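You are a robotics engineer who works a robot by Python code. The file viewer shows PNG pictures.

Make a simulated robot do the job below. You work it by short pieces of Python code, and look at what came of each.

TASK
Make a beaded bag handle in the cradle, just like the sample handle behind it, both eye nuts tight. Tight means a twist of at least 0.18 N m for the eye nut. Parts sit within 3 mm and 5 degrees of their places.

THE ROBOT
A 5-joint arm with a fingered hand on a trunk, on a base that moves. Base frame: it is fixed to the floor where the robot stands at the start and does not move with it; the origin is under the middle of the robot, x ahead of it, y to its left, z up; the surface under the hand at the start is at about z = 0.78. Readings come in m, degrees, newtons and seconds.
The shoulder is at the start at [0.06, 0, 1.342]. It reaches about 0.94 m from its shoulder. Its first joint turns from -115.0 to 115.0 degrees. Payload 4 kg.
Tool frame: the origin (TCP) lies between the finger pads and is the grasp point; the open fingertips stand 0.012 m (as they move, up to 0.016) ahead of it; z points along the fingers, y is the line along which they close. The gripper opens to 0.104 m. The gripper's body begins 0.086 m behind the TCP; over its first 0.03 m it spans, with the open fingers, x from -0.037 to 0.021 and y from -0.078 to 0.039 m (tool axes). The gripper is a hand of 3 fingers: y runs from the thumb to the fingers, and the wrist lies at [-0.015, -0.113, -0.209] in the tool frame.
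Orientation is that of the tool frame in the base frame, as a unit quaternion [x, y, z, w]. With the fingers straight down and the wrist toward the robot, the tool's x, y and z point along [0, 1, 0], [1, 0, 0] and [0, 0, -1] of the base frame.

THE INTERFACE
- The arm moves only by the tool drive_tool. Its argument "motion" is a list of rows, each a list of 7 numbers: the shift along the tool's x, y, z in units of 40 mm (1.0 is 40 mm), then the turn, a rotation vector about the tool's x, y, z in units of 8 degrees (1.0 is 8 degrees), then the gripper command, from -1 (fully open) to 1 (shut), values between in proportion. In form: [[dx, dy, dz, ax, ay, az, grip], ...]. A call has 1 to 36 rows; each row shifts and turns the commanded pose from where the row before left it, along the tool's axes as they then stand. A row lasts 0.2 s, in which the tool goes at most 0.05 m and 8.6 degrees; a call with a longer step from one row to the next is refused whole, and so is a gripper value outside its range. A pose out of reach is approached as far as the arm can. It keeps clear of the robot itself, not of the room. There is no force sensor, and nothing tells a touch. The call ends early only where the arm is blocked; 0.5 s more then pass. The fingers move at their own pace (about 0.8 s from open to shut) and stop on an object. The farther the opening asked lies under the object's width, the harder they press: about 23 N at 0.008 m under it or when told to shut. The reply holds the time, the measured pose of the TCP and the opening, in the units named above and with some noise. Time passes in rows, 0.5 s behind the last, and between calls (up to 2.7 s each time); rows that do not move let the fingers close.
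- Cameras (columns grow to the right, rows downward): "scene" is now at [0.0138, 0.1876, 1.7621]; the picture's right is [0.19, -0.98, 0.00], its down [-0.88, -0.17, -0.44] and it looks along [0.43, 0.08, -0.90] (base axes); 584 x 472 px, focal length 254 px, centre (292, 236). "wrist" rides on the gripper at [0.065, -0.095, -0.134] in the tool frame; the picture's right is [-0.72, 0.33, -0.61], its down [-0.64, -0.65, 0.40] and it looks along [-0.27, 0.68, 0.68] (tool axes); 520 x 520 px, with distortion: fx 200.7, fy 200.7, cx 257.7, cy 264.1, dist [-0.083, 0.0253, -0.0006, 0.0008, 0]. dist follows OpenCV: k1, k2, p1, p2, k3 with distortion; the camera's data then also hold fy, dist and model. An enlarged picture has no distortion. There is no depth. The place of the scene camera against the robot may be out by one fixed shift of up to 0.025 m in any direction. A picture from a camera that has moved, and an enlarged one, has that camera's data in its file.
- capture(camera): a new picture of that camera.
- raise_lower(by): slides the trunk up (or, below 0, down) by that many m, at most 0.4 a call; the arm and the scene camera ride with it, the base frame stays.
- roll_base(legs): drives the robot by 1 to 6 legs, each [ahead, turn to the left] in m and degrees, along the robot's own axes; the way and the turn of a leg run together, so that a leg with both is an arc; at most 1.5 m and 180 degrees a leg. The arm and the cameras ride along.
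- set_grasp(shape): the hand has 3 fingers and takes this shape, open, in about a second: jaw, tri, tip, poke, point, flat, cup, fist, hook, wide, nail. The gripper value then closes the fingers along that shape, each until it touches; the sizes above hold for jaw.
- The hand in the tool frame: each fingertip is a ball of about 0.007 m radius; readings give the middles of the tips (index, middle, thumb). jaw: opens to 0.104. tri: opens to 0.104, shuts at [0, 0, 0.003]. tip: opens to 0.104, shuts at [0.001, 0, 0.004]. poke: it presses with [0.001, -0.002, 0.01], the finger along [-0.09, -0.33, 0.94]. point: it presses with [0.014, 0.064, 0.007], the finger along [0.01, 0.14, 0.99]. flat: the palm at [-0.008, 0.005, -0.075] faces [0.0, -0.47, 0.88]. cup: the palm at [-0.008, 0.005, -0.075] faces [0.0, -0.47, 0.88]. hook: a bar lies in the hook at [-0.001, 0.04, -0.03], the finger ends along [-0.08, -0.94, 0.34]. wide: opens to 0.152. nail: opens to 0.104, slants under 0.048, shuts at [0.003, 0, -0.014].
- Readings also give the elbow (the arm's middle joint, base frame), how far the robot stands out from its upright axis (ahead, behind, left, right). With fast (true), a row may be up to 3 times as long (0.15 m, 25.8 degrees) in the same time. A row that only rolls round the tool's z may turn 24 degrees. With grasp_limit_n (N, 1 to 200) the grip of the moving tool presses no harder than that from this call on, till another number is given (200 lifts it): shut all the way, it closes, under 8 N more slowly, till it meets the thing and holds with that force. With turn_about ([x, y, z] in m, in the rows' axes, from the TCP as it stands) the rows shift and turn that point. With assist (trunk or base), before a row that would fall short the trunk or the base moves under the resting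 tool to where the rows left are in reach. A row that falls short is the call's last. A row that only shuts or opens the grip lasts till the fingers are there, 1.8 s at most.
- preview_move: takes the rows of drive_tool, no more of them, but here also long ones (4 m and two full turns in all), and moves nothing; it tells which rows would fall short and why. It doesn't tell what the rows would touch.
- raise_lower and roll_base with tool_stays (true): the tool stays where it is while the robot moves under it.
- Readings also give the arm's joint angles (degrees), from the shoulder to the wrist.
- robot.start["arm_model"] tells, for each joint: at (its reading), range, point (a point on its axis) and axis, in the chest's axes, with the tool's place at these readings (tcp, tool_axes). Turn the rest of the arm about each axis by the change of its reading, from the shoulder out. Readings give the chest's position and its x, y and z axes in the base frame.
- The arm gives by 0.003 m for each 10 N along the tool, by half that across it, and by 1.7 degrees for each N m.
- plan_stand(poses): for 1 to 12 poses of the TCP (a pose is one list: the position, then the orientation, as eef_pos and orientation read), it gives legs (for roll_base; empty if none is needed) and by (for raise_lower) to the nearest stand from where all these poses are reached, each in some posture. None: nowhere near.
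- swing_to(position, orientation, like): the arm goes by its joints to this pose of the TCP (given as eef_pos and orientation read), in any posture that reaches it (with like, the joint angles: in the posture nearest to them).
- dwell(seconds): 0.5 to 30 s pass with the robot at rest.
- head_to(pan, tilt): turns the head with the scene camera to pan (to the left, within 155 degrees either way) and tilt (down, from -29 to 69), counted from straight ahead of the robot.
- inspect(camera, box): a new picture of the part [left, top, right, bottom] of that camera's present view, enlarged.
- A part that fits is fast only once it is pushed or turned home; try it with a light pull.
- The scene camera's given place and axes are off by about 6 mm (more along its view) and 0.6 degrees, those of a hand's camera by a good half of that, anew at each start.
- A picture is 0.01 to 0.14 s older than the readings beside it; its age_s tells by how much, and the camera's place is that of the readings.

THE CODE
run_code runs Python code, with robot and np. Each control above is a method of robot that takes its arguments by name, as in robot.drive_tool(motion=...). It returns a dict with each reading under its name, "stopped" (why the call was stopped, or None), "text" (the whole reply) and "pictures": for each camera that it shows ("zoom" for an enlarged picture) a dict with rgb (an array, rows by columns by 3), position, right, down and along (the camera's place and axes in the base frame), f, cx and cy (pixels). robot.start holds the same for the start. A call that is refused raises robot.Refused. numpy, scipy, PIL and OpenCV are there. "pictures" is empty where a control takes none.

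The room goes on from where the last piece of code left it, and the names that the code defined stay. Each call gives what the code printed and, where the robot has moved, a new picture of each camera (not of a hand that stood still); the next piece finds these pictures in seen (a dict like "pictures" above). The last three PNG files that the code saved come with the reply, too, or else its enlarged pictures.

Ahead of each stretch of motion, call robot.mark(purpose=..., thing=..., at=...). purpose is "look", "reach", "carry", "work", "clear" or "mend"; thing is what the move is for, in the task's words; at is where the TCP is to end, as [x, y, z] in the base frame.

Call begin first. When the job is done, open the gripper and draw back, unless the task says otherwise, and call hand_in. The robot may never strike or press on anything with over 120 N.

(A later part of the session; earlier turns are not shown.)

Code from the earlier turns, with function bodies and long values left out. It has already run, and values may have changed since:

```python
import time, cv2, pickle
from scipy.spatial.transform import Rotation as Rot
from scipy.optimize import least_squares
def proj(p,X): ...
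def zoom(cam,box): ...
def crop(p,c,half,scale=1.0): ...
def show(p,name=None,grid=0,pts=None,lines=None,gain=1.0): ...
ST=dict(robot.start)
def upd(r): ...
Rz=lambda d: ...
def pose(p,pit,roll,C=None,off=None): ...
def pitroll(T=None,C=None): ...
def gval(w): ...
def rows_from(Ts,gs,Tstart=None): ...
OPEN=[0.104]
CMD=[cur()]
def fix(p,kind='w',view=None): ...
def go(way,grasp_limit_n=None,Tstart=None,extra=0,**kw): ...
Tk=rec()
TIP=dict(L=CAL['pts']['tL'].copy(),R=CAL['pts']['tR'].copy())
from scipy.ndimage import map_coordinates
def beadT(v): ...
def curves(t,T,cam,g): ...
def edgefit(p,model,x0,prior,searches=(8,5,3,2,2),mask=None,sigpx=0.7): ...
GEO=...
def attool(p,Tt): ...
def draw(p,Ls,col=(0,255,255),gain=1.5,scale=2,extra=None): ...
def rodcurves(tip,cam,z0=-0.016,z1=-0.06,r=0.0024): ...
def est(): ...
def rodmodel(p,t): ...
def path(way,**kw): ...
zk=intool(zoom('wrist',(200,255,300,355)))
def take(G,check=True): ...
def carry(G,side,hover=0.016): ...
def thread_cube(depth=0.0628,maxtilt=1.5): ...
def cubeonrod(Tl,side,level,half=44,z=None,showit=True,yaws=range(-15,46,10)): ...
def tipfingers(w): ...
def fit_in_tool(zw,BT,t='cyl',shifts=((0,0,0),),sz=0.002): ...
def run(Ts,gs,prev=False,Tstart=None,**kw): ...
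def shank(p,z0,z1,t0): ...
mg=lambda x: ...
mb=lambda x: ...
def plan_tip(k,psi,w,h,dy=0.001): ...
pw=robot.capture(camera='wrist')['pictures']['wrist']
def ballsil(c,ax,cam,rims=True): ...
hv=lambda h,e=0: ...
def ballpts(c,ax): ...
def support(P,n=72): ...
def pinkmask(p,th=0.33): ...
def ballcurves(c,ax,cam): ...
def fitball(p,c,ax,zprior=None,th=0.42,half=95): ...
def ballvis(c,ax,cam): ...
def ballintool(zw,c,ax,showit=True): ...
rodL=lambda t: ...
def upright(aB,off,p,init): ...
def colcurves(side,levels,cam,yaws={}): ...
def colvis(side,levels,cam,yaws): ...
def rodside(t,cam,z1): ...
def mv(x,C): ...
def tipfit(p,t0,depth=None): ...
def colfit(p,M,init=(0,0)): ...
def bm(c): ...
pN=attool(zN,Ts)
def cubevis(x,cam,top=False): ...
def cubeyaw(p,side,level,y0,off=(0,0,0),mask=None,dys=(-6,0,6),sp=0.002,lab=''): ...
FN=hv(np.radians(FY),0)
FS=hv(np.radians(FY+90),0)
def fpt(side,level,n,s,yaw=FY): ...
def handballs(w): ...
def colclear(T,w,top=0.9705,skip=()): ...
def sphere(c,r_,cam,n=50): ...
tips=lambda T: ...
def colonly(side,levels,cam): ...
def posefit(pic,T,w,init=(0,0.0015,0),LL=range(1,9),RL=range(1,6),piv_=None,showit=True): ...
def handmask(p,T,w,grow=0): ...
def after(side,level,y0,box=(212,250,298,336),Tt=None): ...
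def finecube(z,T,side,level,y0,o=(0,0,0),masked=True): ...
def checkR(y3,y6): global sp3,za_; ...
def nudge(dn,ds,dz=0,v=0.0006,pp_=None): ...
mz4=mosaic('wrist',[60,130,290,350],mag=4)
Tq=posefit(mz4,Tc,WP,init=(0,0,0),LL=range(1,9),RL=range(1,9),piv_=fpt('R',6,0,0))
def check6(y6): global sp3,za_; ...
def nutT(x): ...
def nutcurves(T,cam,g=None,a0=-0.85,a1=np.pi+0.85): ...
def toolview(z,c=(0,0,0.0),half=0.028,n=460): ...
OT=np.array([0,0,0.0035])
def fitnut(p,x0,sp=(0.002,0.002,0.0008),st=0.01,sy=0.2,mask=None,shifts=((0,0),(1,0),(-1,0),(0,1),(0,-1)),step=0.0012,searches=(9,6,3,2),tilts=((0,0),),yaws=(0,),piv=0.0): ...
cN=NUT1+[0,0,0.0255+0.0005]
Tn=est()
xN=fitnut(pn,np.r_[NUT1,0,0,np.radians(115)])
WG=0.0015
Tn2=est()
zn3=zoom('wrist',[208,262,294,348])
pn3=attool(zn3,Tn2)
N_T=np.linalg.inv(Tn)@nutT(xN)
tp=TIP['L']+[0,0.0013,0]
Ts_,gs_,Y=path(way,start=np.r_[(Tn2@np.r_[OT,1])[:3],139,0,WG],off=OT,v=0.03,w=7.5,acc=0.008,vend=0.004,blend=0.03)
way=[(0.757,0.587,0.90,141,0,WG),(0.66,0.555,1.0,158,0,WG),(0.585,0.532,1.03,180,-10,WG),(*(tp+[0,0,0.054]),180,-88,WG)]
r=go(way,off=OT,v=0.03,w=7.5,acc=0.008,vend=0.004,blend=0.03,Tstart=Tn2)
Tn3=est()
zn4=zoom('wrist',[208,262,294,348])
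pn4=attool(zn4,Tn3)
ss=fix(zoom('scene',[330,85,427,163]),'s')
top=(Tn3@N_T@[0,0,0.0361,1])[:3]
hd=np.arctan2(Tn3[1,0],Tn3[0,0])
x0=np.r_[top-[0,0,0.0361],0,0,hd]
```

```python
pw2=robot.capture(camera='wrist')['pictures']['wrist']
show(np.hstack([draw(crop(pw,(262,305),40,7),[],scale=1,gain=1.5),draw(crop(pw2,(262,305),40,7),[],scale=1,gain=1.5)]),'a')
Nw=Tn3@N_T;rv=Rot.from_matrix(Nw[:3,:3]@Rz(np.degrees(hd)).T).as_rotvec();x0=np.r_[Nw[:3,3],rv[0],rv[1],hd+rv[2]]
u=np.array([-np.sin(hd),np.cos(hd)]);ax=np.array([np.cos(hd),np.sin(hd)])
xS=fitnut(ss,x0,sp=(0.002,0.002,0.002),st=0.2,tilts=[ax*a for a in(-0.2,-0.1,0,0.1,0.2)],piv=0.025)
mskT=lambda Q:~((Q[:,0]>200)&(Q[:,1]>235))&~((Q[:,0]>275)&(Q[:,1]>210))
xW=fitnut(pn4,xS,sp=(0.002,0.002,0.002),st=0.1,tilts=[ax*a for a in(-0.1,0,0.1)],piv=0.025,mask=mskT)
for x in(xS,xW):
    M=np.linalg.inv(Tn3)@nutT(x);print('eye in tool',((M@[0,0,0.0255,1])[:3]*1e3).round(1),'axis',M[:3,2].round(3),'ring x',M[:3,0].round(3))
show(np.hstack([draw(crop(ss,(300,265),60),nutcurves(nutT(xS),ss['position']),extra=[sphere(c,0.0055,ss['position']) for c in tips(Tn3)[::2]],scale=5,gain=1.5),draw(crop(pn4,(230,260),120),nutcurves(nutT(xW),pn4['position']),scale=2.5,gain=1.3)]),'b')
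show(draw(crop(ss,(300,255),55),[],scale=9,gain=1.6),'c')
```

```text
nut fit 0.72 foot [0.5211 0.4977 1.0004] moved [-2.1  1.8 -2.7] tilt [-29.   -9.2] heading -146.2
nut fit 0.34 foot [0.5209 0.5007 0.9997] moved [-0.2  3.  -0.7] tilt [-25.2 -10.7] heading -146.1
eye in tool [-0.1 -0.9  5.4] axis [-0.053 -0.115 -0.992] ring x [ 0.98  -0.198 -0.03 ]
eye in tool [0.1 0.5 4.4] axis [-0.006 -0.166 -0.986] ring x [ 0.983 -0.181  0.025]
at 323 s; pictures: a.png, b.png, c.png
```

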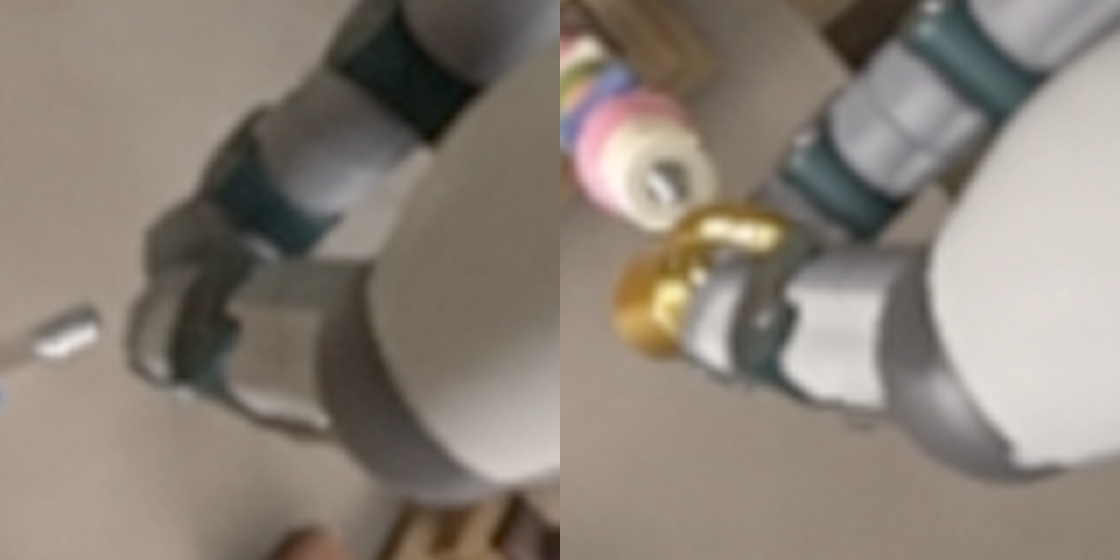

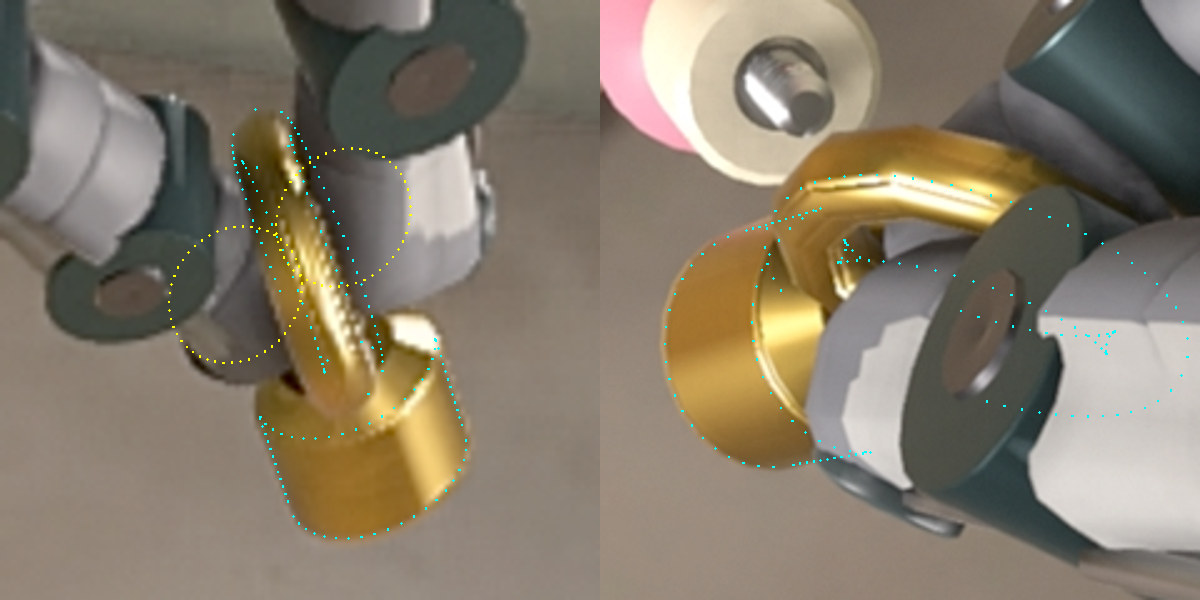

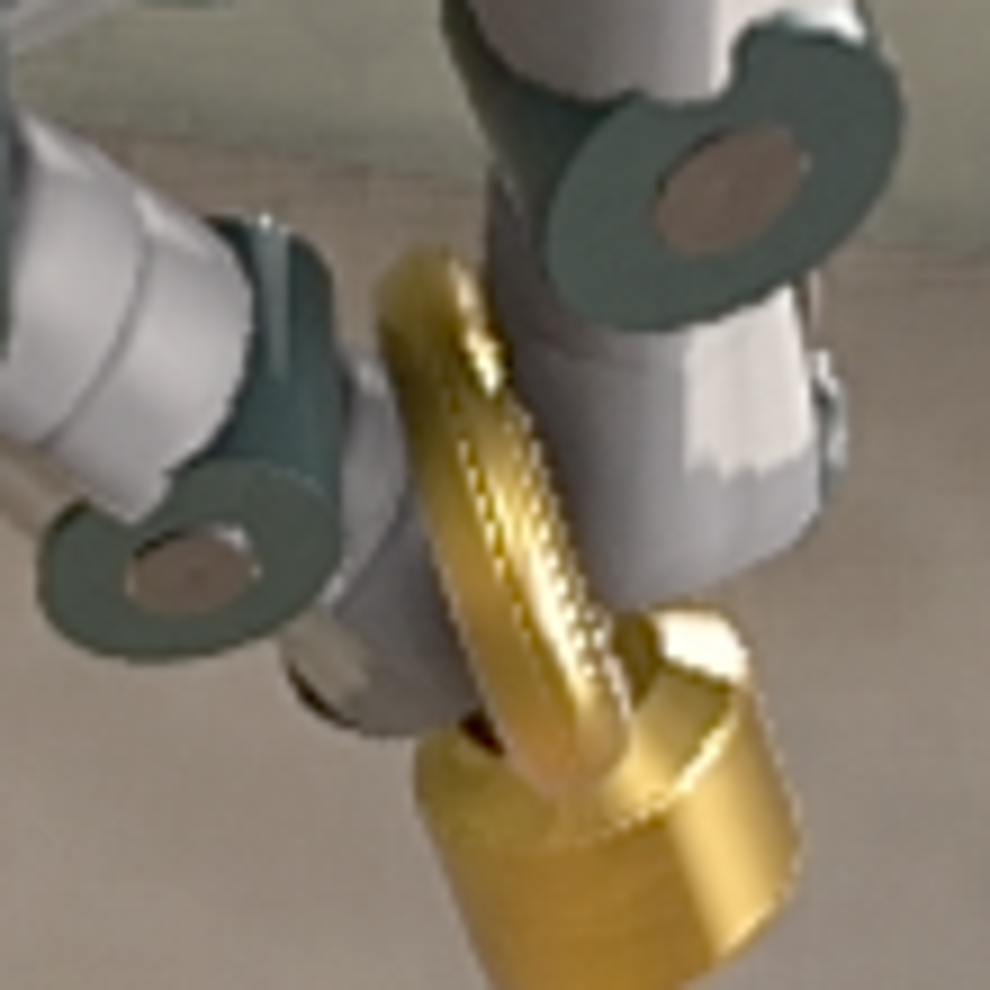

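```python
r=upd(robot.drive_tool(motion=[[0,0,0,0,0,0,gval(WG)]]*4,grasp_limit_n=1));print(r['t'],r['fingertips'])
def seenut(x0,box=(330,85,427,163),st=0.2,tl=(-0.3,-0.2,-0.1,0,0.1,0.2,0.3)):
    ss=fix(zoom('scene',box),'s');ax=np.array([np.cos(x0[5]),np.sin(x0[5])])
    x=fitnut(ss,x0,sp=(0.002,0.002,0.002),st=st,tilts=[ax*a for a in tl],piv=0.03,shifts=((0,0),));u=proj(ss,(nutT(x)@[0,0,0.018,1])[:3])
    return x,draw(crop(ss,u,65),nutcurves(nutT(x),ss['position']),scale=4.6,gain=1.5)
x1,im=seenut(xS);zn5=zoom('wrist',[208,262,294,348]);show(np.hstack([im,draw(crop(zn5,(230,260),130),[],scale=2.3,gain=1.3)[:598,:598]]),'a')
```

```text
324.6 [[0.0006, 0.0059, 0.0042], [-0.01, -0.0037, -0.0497], [-0.0004, -0.0055, 0.0032]]
nut fit 0.82 foot [0.521  0.4982 1.0003] moved [-0.   0.5 -0.1] tilt [-27.1  -9.4] heading -145.3
at 325 s; pictures: scene, wrist, a.png
```

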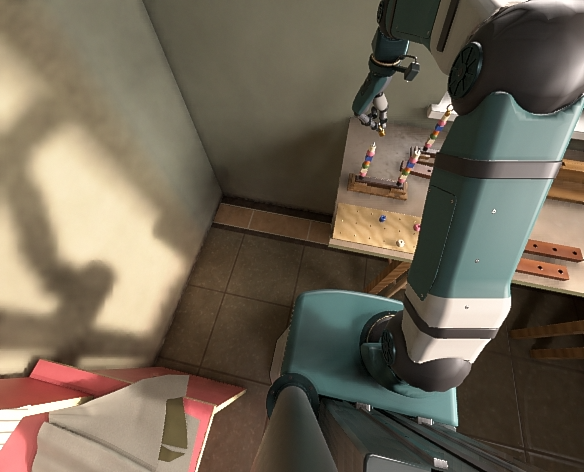

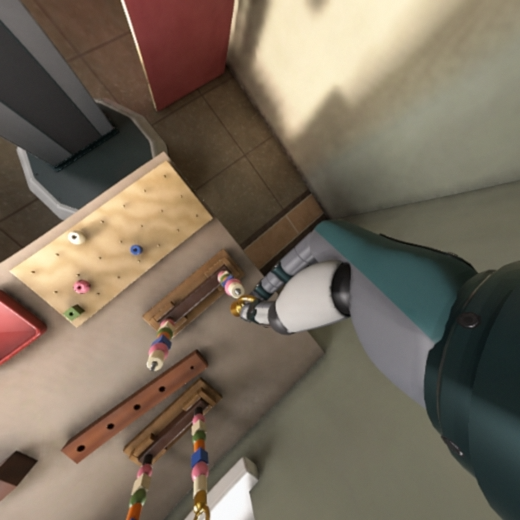

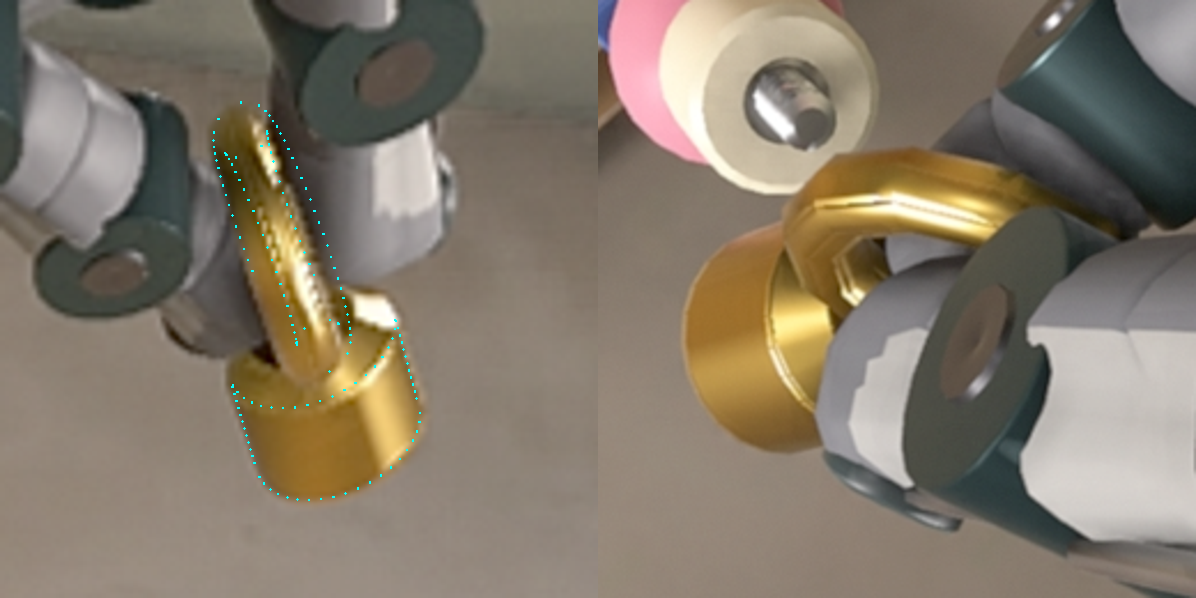

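```python
FOOT=np.array([0,0.0012,0.0305]);PN=(147,0)
robot.mark(purpose='carry',thing='first eye nut onto the left rod',at=(tp+[0,0,0.029]).round(4).tolist())
r=go([(*(tp+[0,0,0.026]),160,-30,WG),(*(tp+[0,0,0.014]),*PN,WG)],off=FOOT,v=0.02,w=7.5,acc=0.005,vend=0.003,blend=0.02,Tstart=Tn3,grasp_limit_n=2);print(r['fingertips'])
def nutx(T,N):
    Nw=T@N;hd=np.arctan2(Nw[1,0],Nw[0,0]);rv=Rot.from_matrix(Nw[:3,:3]@Rz(np.degrees(hd)).T).as_rotvec();return np.r_[Nw[:3,3],rv[0],rv[1],hd+rv[2]]
N_T2=np.linalg.inv(Tn3)@nutT(x1)
Tn4=est();zn6=zoom('wrist',[190,268,276,354]);pn6=attool(zn6,Tn4);x0=nutx(Tn4,N_T2);ss=fix(zoom('scene',[330,95,427,173]),'s')
show(draw(pn6,nutcurves(nutT(x0),pn6['position']),extra=rodmodel(pn6,tp),scale=1.8),'a');show(draw(crop(ss,(280,250),110),nutcurves(nutT(x0),ss['position']),extra=rodmodel(ss,tp),scale=4,gain=1.5),'b')
```

```text
t 328.5 pos [0.5174 0.5112 1.0132] err mm [-0.1 -0.4 -0.6] deg [ 0.06 -0.04  0.15] open 0.0
   cam-cmd mm [ 0.7  0.3 -0.5] deg [ 0.14 -0.17  0.01] 18 rows
[[0.0024, 0.0062, 0.0055], [-0.0088, -0.0043, -0.0513], [-0.0004, -0.0055, 0.0032]]
at 329 s; pictures: scene, wrist, a.png, b.png
```

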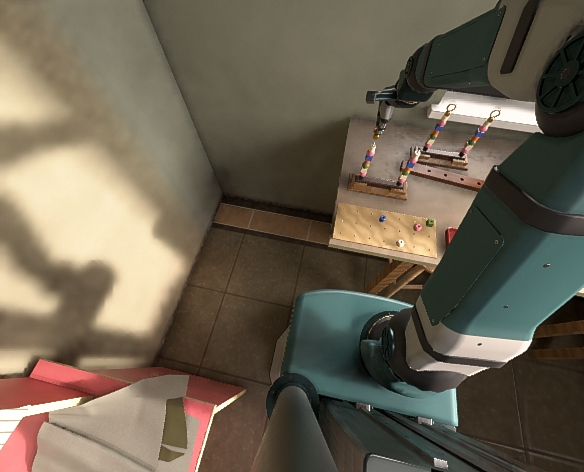

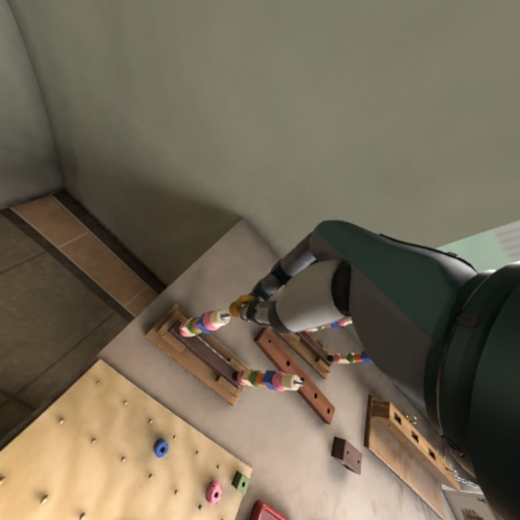

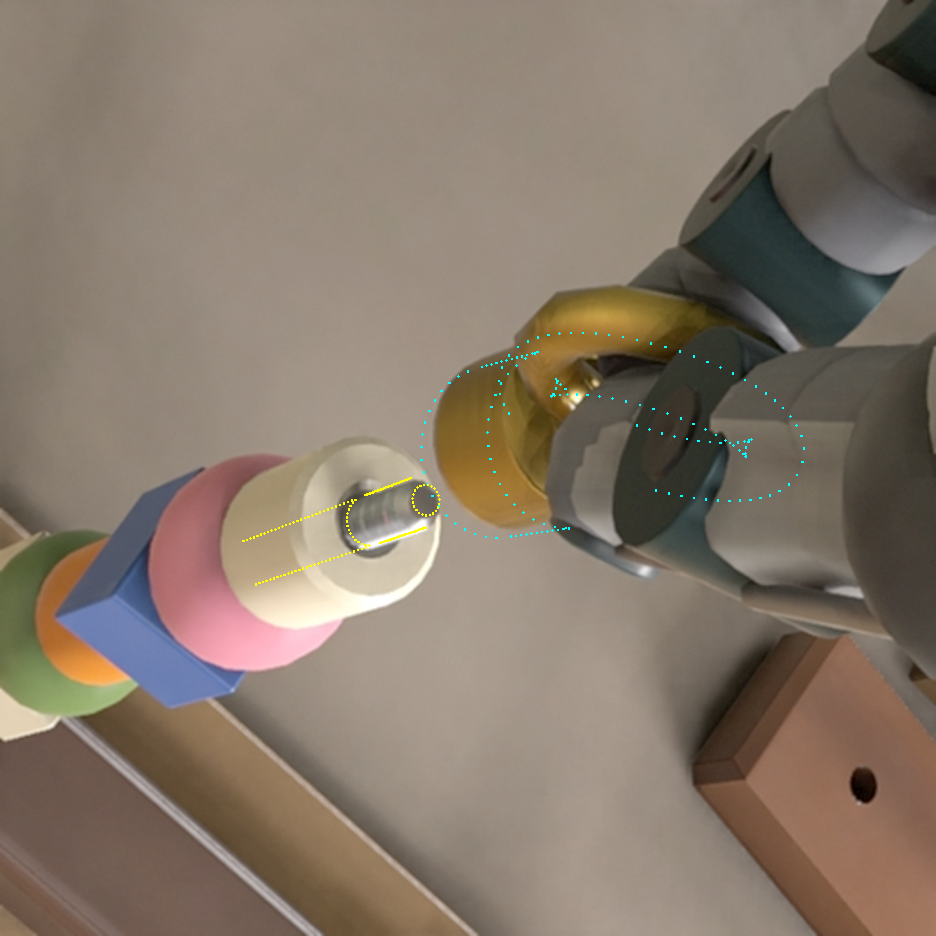

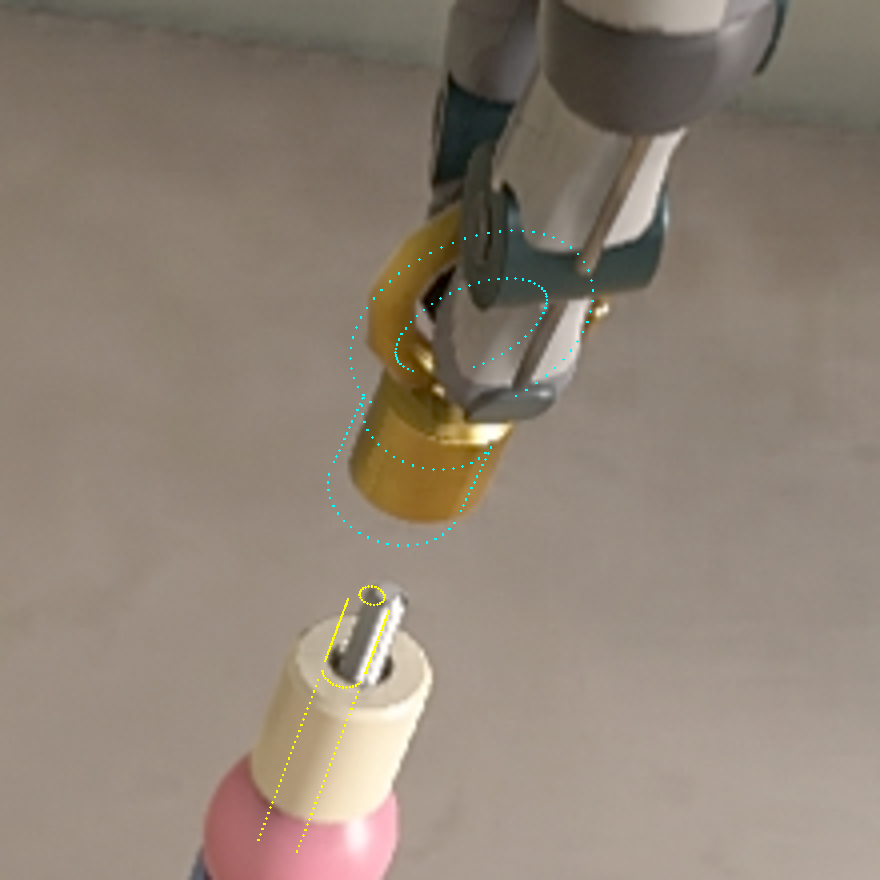

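```python
def edgefitN(ps,model,x0,prior,masks,searches=(8,5,3,2,2),sigpx=0.7,scales=None):
    A=[cv2.GaussianBlur(np.log(p['rgb'].astype(np.float32)+20),(0,0),0.9) for p in ps];x=np.array(x0,float);scales=scales or [1]*len(ps)
    for S0 in searches:
        D=[]
        for p,a,mask,sc_ in zip(ps,A,masks,scales):
            S=max(2,round(S0*sc_));cs=[proj(p,c) for c in model(x,p)];P=np.vstack(cs);Tn=np.vstack([np.gradient(c,axis=0) for c in cs]);Tn/=np.linalg.norm(Tn,axis=1)[:,None]+1e-9;N=np.c_[-Tn[:,1],Tn[:,0]]
            ts=np.arange(-S-1,S+1.01,0.25);prof=0
            for sh in(-1.5,0,1.5):
                Q=P[:,None]+ts[None,:,None]*N[:,None]+sh*Tn[:,None]-0.5;prof=prof+np.stack([map_coordinates(a[...,c],[Q[...,1],Q[...,0]],order=1,mode='nearest') for c in range(3)],-1)/3
            gr=np.linalg.norm(prof[:,8:]-prof[:,:-8],axis=2)/2;tt=ts[4:-4];pk=(gr>=np.roll(gr,1,1))&(gr>=np.roll(gr,-1,1));pk[:,0]=pk[:,-1]=False
            sc=np.where(pk,np.tanh(gr/0.05)*np.exp(-tt**2/(2*(S*0.8)**2)),0);i=sc.argmax(1);ar=np.arange(len(P));w=np.tanh(gr[ar,i]/0.04)*(sc[ar,i]>0)*(gr[ar,i]>0.008);m=np.ones(len(P)) if mask is None else mask(P)*1.
            D.append((p,P+tt[i][:,None]*N,N,w*m,S,m))
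        E=lambda x:[((np.vstack([proj(p,c) for c in model(x,p)])-tg)*N).sum(1) for p,tg,N,w,S,m in D]
        def res(x):
            out=[]
            for e,d in zip(E(x),D): e=e/max(sigpx,d[4]/4);out.append(d[3]*np.sign(e)*np.sqrt(np.log1p(e*e))*0.6)
            return np.r_[np.concatenate(out),prior(x)]
        x=least_squares(res,x,x_scale=np.where(np.arange(len(x))<3,0.001,0.01),max_nfev=25).x
    return x,[float(((np.abs(e)<1)&(d[3]>0.15)).sum()/max(1,d[5].sum())) for e,d in zip(E(x),D)]
def polymask(*polys):
    m=np.ones((1200,1200),np.uint8)
    for P in polys: cv2.fillPoly(m,[np.round(P).astype(np.int32)],0)
    return lambda Q:m[np.clip(Q[:,1].astype(int),0,1199),np.clip(Q[:,0].astype(int),0,1199)]
def tipmodel(p,t): return rodmodel(p,t)[2:3]+rodcurves(t,p['position'],-0.0015,-0.008,0.00245)
def alignto(p,t,init=(0,0),mask=None):
    """shift the camera so that the rod tip t lies on its picture"""
    r_,d_=np.array(p['right']),np.array(p['down']);M=tipmodel(p,t);best=None
    for a in(-0.0012,0,0.0012):
        for b in(-0.0012,0,0.0012):
            x,q_=edgefit(p,lambda x:[c+r_*x[0]+d_*x[1] for c in M],[a+init[0],b+init[1]],lambda x:x/0.01,searches=(3,2,2),mask=mask)
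            if best is None or q_>best[1]: best=(x,q_)
    x,q_=best;print('tip shows off',(x*1e3).round(2),round(q_,2));q=dict(p);q['position']=np.array(p['position'])-r_*x[0]-d_*x[1];return q
pA=alignto(pn6,tp);sA=alignto(ss,tp,init=(0.0018,0))
mW=polymask(np.array([(548,440),(585,372),(640,362),(700,330),(780,340),(936,340),(936,700),(640,600),(552,520)])/1.8)
mS=polymask(np.array([(455,200),(455,270),(432,330),(440,395),(470,425),(560,420),(600,330),(680,250),(700,100),(470,100)])/4+[170,140])
def fit2(x0,ps,ms,inits,sp=0.003,st=0.15):
    best=None
    for d in inits:
        x,qs=edgefitN(ps,lambda x,p:nutcurves(nutT(x),p['position']),x0+d,lambda x:np.r_[(x[:3]-x0[:3])/sp,(x[3:5]-x0[3:5])/st,(x[5]-x0[5])/0.3],ms,searches=(9,6,4,2,2),scales=[1,0.5][:len(ps)])
        if best is None or sum(qs)>sum(best[1]): best=(x,qs)
    x,qs=best;d=x[:3]-tp;print('fit',np.round(qs,2),'foot - tip n,s,z',(np.array([d@FN,d@FS,d[2]])*1e3).round(2),'axis n,s deg',np.degrees([nutT(x)[:3,2]@FN,nutT(x)[:3,2]@FS]).round(1),'heading',np.degrees(x[5]).round(1));return x
x0=np.r_[tp+[0,0,0.015],0,0,np.radians(110)]
xH=fit2(x0,[pA,sA],[mW,mS],[np.r_[a*0.001,b*0.001,0,0,0,c] for a in(-1,1) for b in(-1,1) for c in(-0.1,0.1)])
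def show2(x,pA,sA,name='a'):
    c=(nutT(x)@[0,0,0.006,1])[:3];show(np.hstack([draw(crop(pA,proj(pA,c),150),nutcurves(nutT(x),pA['position']),extra=tipmodel(pA,tp),scale=2,gain=1.4),draw(crop(sA,proj(sA,c),75),nutcurves(nutT(x),sA['position']),extra=tipmodel(sA,tp),scale=4,gain=1.5)]),name)
show2(xH,pA,sA);M=np.linalg.inv(Tn4)@nutT(xH);print('foot in tool',M[:3,3]*1e3,'axis',M[:3,2],'ring x',M[:3,0])
```

```text
tip shows off [-0.26  0.28] 0.95
tip shows off [ 1.9  -0.42] 0.95
fit [0.64 0.89] foot - tip n,s,z [ 2.89  1.56 15.23] axis n,s deg [-2.8 -2.1] heading 115.2
foot in tool [ 1.037   3.8301 28.9584] axis [-0.0303 -0.1214 -0.9921] ring x [ 0.9957 -0.0908 -0.0193]
at 329 s; pictures: a.png
```

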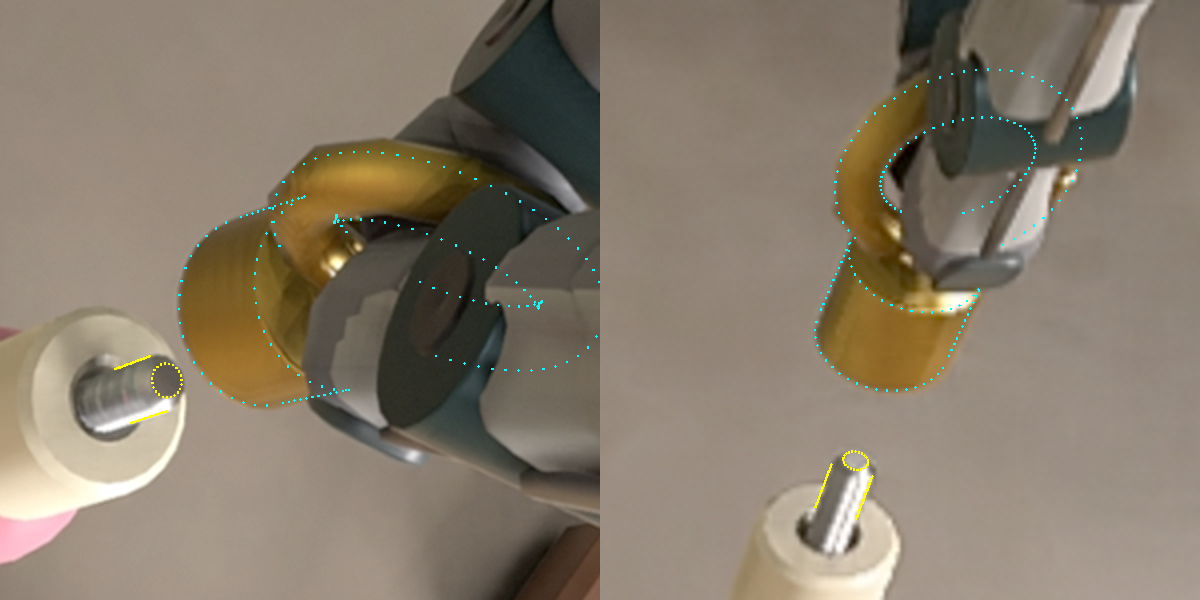

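```python
xH2=xH.copy();xH2[:3]=tp+FN*0.0031+FS*0.00145+[0,0,0.0148];N_T=np.linalg.inv(Tn4)@nutT(xH2);FOOT=N_T[:3,3].copy()
PN=upright(N_T[:3,2],FOOT,tp,(150,0));print(PN)
# reference for later pictures: the top bead as it lies round the rod
def beadmodel(p,c): return curves('cyl',beadT(np.r_[c,0,0,0]),p['position'],GEO['cyl'])[1:]
cb8,qs=edgefitN([pA,sA],lambda x,p:beadmodel(p,x),np.r_[tp[:2],tp[2]-0.0103],lambda x:(x-np.r_[tp[:2],tp[2]-0.0103])/0.001,[None,None],searches=(6,4,2,2),scales=[1,0.5]);print('top bead',(cb8-tp)*1e3,qs)
r=go([(*(tp+[0,0,0.006]),*PN,WG),(*(tp-[0,0,0.0008]),*PN,WG)],off=FOOT,v=0.004,w=2,acc=0.002,vend=0.001,blend=0.003,Tstart=Tn4);print(r['fingertips'])
def alignbead(p,init=(0,0),mask=None):
    r_,d_=np.array(p['right']),np.array(p['down']);M=beadmodel(p,cb8);best=None
    for a in(-0.001,0,0.001):
        for b in(-0.001,0,0.001):
            x,q_=edgefit(p,lambda x:[c+r_*x[0]+d_*x[1] for c in M],[a+init[0],b+init[1]],lambda x:x/0.01,searches=(4,2,2),mask=mask)
            if best is None or q_>best[1]: best=(x,q_)
    x,q_=best;print('bead shows off',(x*1e3).round(2),round(q_,2));q=dict(p);q['position']=np.array(p['position'])-r_*x[0]-d_*x[1];return q
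def snap(T=None):
    global Tk,zk,pk,sk
    Tk=est() if T is None else T;zk=zoom('wrist',[190,268,276,354]);pk=alignbead(attool(zk,Tk));sk=alignbead(fix(zoom('scene',[330,95,427,173]),'s'),init=(0.0018,-0.0004))
def thumbmaskS(T):
    P=[sphere((T@np.r_[c,1])[:3],r_,sk['position']) for c,r_ in(([0,-0.006,0.003],0.0095),([0,-0.012,-0.012],0.012),([0,-0.02,-0.03],0.012))]
    return polymask(cv2.convexHull(proj(sk,np.vstack(P)).astype(np.float32))[:,0])
snap();x0=nutx(Tk,N_T);xC=fit2(x0,[pk,sk],[mW,thumbmaskS(Tk)],[np.r_[0,0,a*0.001,0,0,c] for a in(-1,0,1) for c in(-0.1,0.1)],sp=0.0015);show2(xC,pk,sk)
M=np.linalg.inv(Tk)@nutT(xC);print('foot in tool',M[:3,3]*1e3,'axis',M[:3,2])
```

```text
[149.9281  -3.4677]
top bead [  0.4093   0.1481 -11.3936] [0.8716216216216216, 0.9391891891891891]
t 330.2 pos [0.515  0.5102 0.997 ] err mm [-1.2 -0.9 -1.2] deg [-0.16  0.14  0.12] open 0.0
   cam-cmd mm [-0.2  0.6 -0.1] deg [-0.06  0.1   0.2 ] 7 rows
[[0.0024, 0.0062, 0.0055], [-0.0088, -0.0043, -0.0513], [-0.0004, -0.0055, 0.0032]]
bead shows off [-0.53 -0.4 ] 0.82
bead shows off [ 2.03 -0.49] 0.86
fit [0.65 0.91] foot - tip n,s,z [-0.95 -0.24 -0.02] axis n,s deg [1.3 0.8] heading 117.9
foot in tool [ 0.5285  3.2753 28.8818] axis [-0.0204 -0.0978 -0.995 ]
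at 330 s; pictures: scene, wrist, a.png
```

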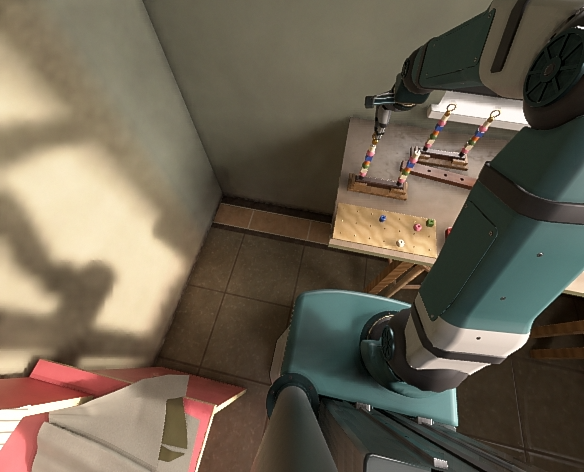

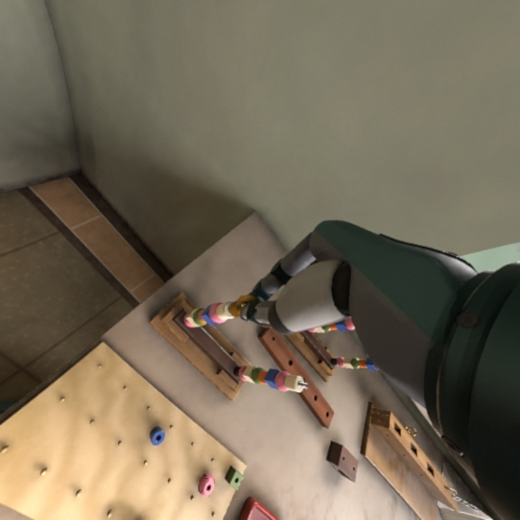

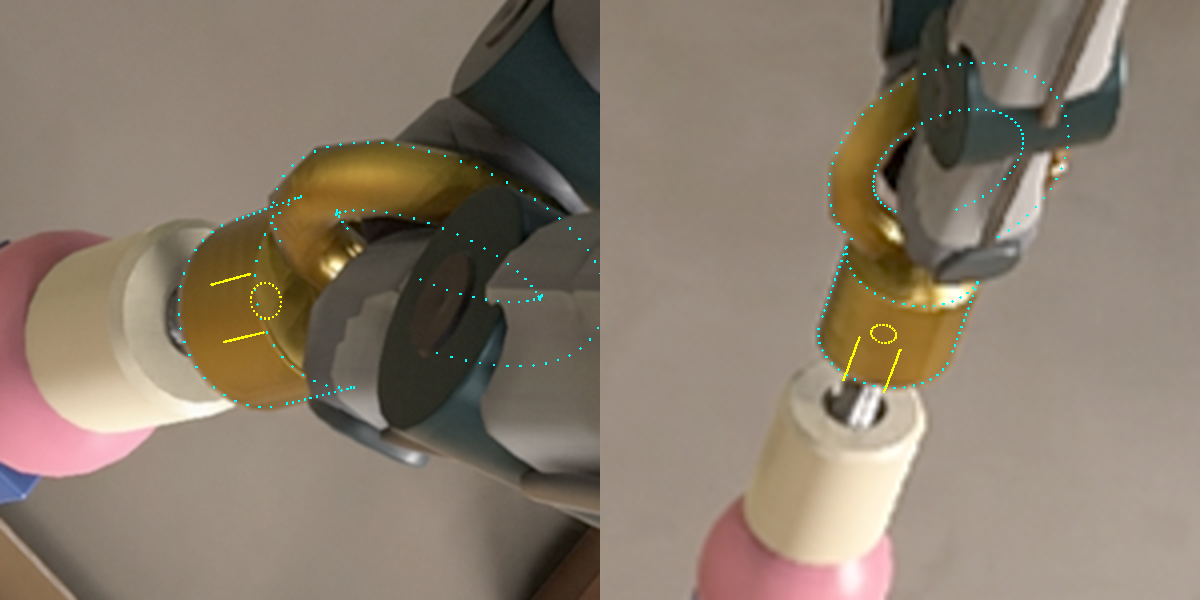

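```python
def shiftgo(dn,ds,dz,pr=None,v=0.0012,w=WG,**kw):
    Tc=CMD[0].copy();p=(Tc@np.r_[FOOT,1])[:3]+FN*dn+FS*ds+[0,0,dz];e0=np.array(ST['eef_pos'])
    r=go([(*p,*(pitroll(Tc) if pr is None else pr),w)],off=FOOT,v=v,acc=0.001,vend=0.0006,Tstart=Tc,**kw);d=np.array(ST['eef_pos'])-e0;print('moved n,s,z',(np.array([d@FN,d@FS,d[2]])*1e3).round(1),r['fingertips'][::2])
def review():
    global xC
    snap();x0=nutx(Tk,N_T);xC=fit2(x0,[pk,sk],[mW,thumbmaskS(Tk)],[np.r_[0,0,a*0.001,0,0,c] for a in(-1,0.5,2) for c in(-0.1,0.1)],sp=0.0015);show2(xC,pk,sk)
    M=np.linalg.inv(Tk)@nutT(xC);print('foot in tool',M[:3,3]*1e3,'axis',M[:3,2])
zk0=zk;shiftgo(0.0005,0.0002,-0.003);review()
show(np.hstack([draw(crop(zk0,(320,250),130),[],scale=2.2,gain=1.4),draw(crop(zk,(320,250),130),[],scale=2.2,gain=1.4)]),'b')
```

```text
t 331.3 pos [0.5147 0.5112 0.9961] err mm [-2.  -0.2  0.9] deg [-0.16  0.14  0.1 ] open 0.0
   cam-cmd mm [0.4 0.8 0.9] deg [-0.06  0.    0.1 ] 5 rows
moved n,s,z [-0.   1.  -0.9] [[0.0024, 0.0062, 0.0055], [-0.0004, -0.0055, 0.0032]]
bead shows off [-0.42 -0.01] 0.79
bead shows off [ 2.06 -0.53] 0.86
fit [0.63 0.9 ] foot - tip n,s,z [ 0.43  0.15 -3.07] axis n,s deg [1.3 0.9] heading 117.9
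foot in tool [ 0.6481  3.726  29.2598] axis [-0.0189 -0.0968 -0.9951]
at 331 s; pictures: scene, wrist, a.png, b.png
```

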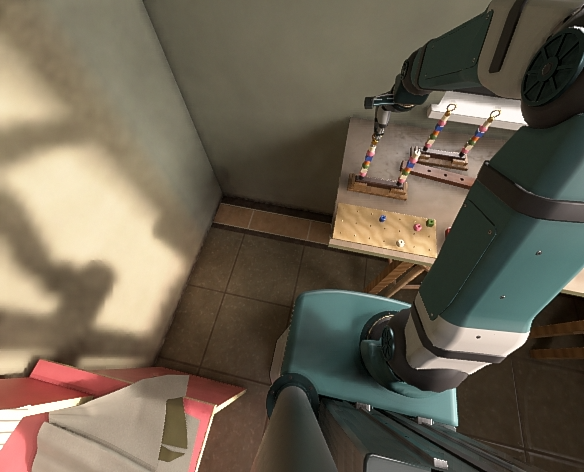

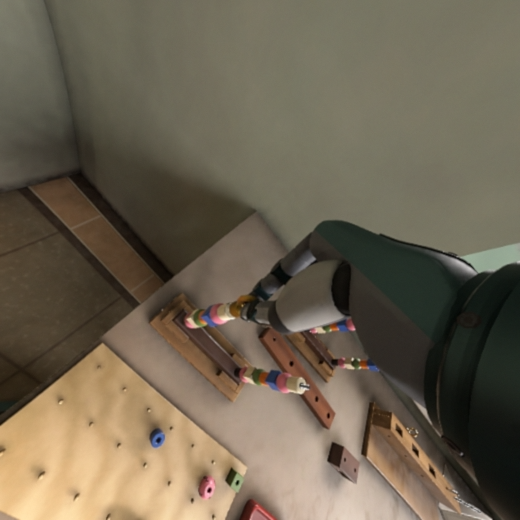

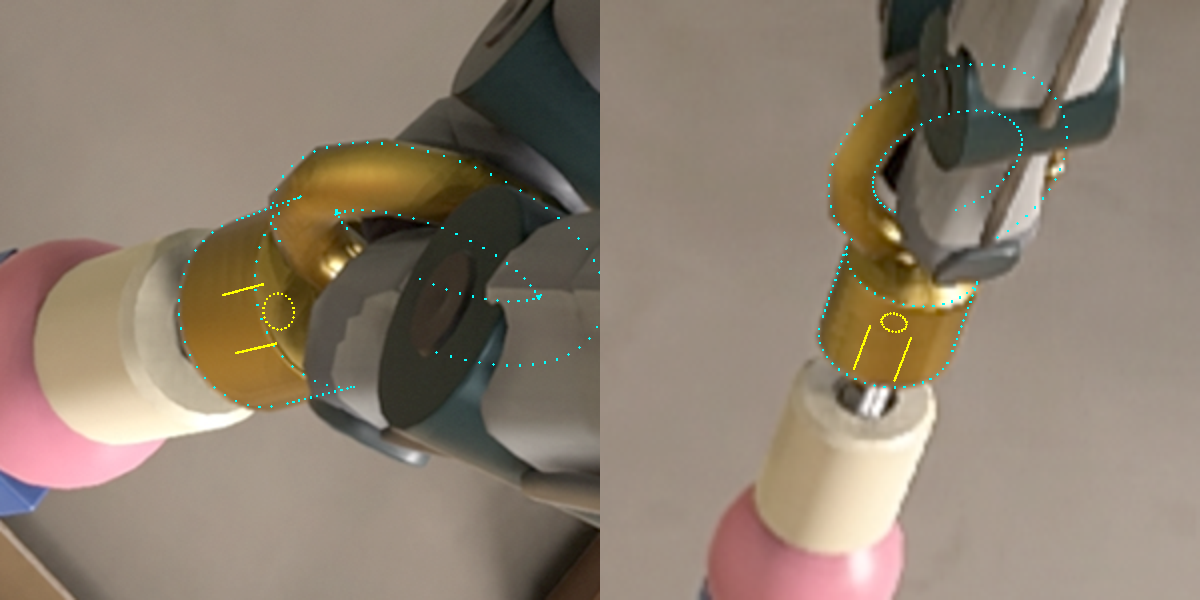

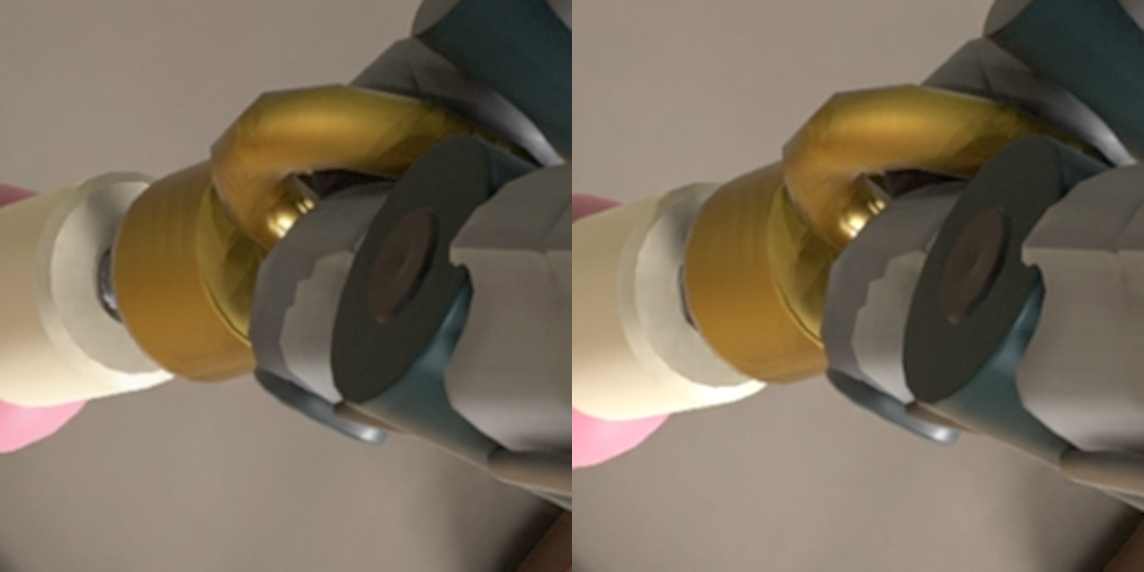

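```python
zk0=zk;shiftgo(-0.0002,-0.0001,-0.0035);review()
show(np.hstack([draw(crop(zk0,(320,250),130),[],scale=2.2,gain=1.4),draw(crop(zk,(320,250),130),[],scale=2.2,gain=1.4)]),'b')
```

```text
t 332.5 pos [0.5143 0.5105 0.9914] err mm [-2.2 -0.7 -0.3] deg [-0.16  0.15  0.11] open 0.0
   cam-cmd mm [-0.3 -0.1 -0.9] deg [-0.04  0.04  0.09] 5 rows
moved n,s,z [-0.6 -0.6 -4.7] [[0.0024, 0.0062, 0.0055], [-0.0004, -0.0055, 0.0032]]
bead shows off [-0.03  0.12] 0.72
bead shows off [ 2.1  -0.56] 0.83
fit [0.69 0.85] foot - tip n,s,z [-0.57  0.24 -6.87] axis n,s deg [1.  1.5] heading 119.4
foot in tool [ 1.0473  3.5514 28.9097] axis [-0.0066 -0.1017 -0.9948]
at 333 s; pictures: scene, wrist, a.png, b.png
```

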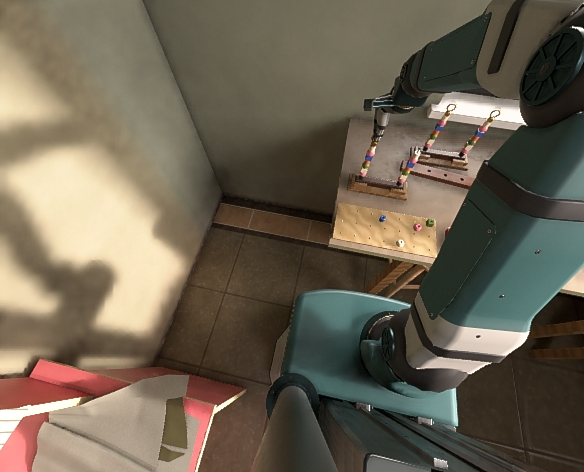

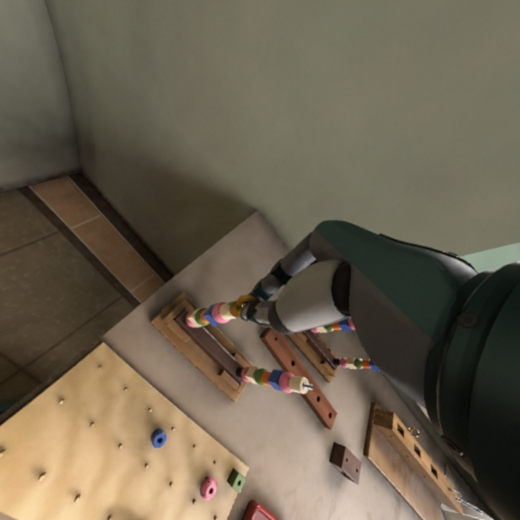

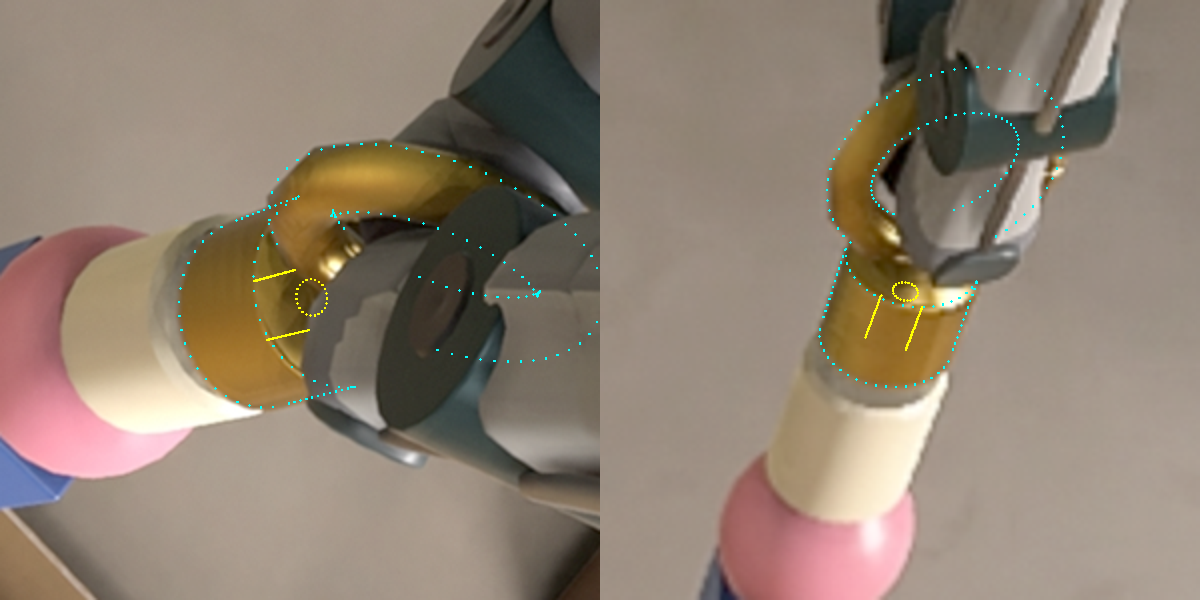

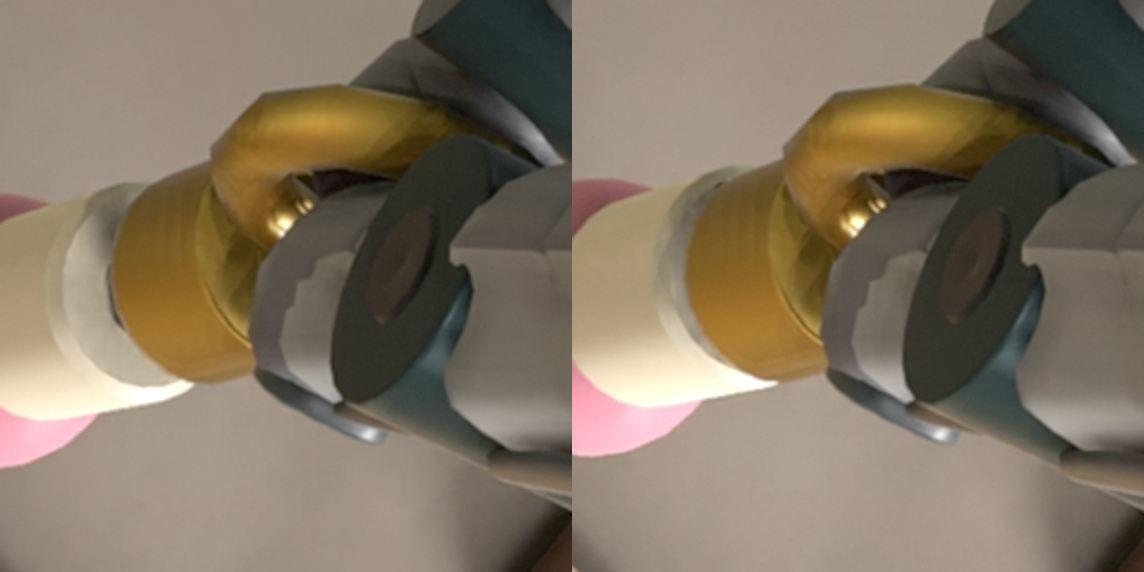

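```python
Tc=CMD[0].copy();p0=(Tc@np.r_[OT,1])[:3]
robot.mark(purpose='clear',thing='first eye nut',at=(Tc[:3,3]+[0,0,0.035]).round(4).tolist())
r=upd(robot.drive_tool(motion=[[0,0,0,0,0,0,gval(w)] for w in(0.008,0.014,0.024)]));OPEN[0]=0.024
r=go([(*(p0+[0,0,0.022]),*(PN+[3,0]),0.03),(*(p0+[0,0,0.04]),172,-6,0.04)],off=OT,v=0.015,w=6,acc=0.006,blend=0.01,Tstart=Tc)
Tk=est();zk=zoom('wrist',[185,245,271,331]);pk=alignbead(attool(zk,Tk));sk=alignbead(fix(zoom('scene',[330,95,427,173]),'s'),init=(0.0018,-0.0004))
x0=np.r_[tp-[0,0,0.0075],0,0,np.radians(117)];xC=fit2(x0,[pk,sk],[None,None],[np.r_[0,0,a*0.001,0,0,c] for a in(-1.5,0,1.5) for c in(-0.1,0.1)],sp=0.0015);show2(xC,pk,sk)
```

```text
t 336.8 pos [0.5168 0.5108 1.0314] err mm [-0.9 -1.   0.2] deg [-0.07  0.08  0.15] open 0.0399
   cam-cmd mm [0.9 0.1 0. ] deg [-0.03 -0.13  0.3 ] 8 rows
bead shows off [ 0.06 -0.23] 0.7
bead shows off [ 2.13 -0.75] 0.82
fit [0.71 0.82] foot - tip n,s,z [-0.2   0.29 -9.08] axis n,s deg [0.2 0. ] heading 121.5
at 337 s; pictures: scene, wrist, a.png
```

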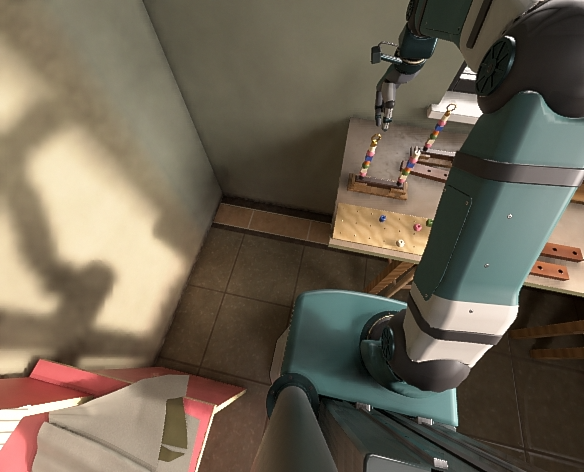

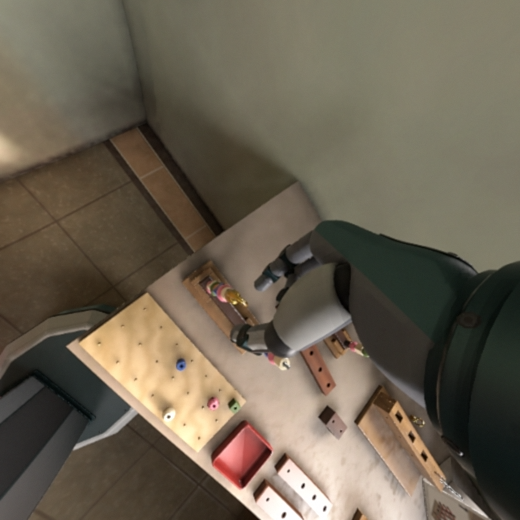

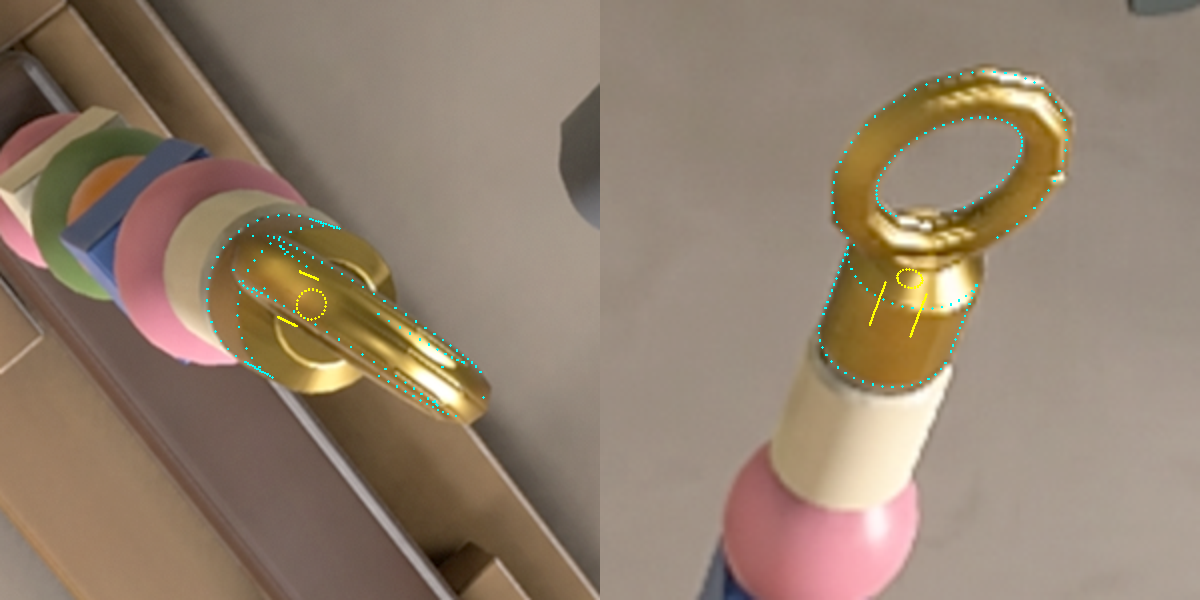

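```python
sm=fix(zoom('scene',[420,85,517,163]),'s')
show(np.hstack([draw(crop(sk,proj(sk,tp),60),[],scale=5,gain=1.4),draw(crop(sm,(185,165),50),[],scale=6,gain=1.4)]),'a');show(sm,'b',grid=50)
# rod stand-out from the side views
for nm,p,side in[('mz4',attool(mz4,Tq),'R'),('zN',pN,'R')]:
    t0=TIP[side];d=(t0-p['position'])*[1,1,0];d/=np.linalg.norm(d);e=np.array([-d[1],d[0],0])
    print(nm,proj(p,t0),proj(p,t0-[0,0,0.0103]))
```

```text
mz4 [852.2948 424.7449] [832.1024 466.6909]
zN [345.8249 363.745 ] [276.4755 355.8495]
at 337 s; pictures: a.png, b.png
```

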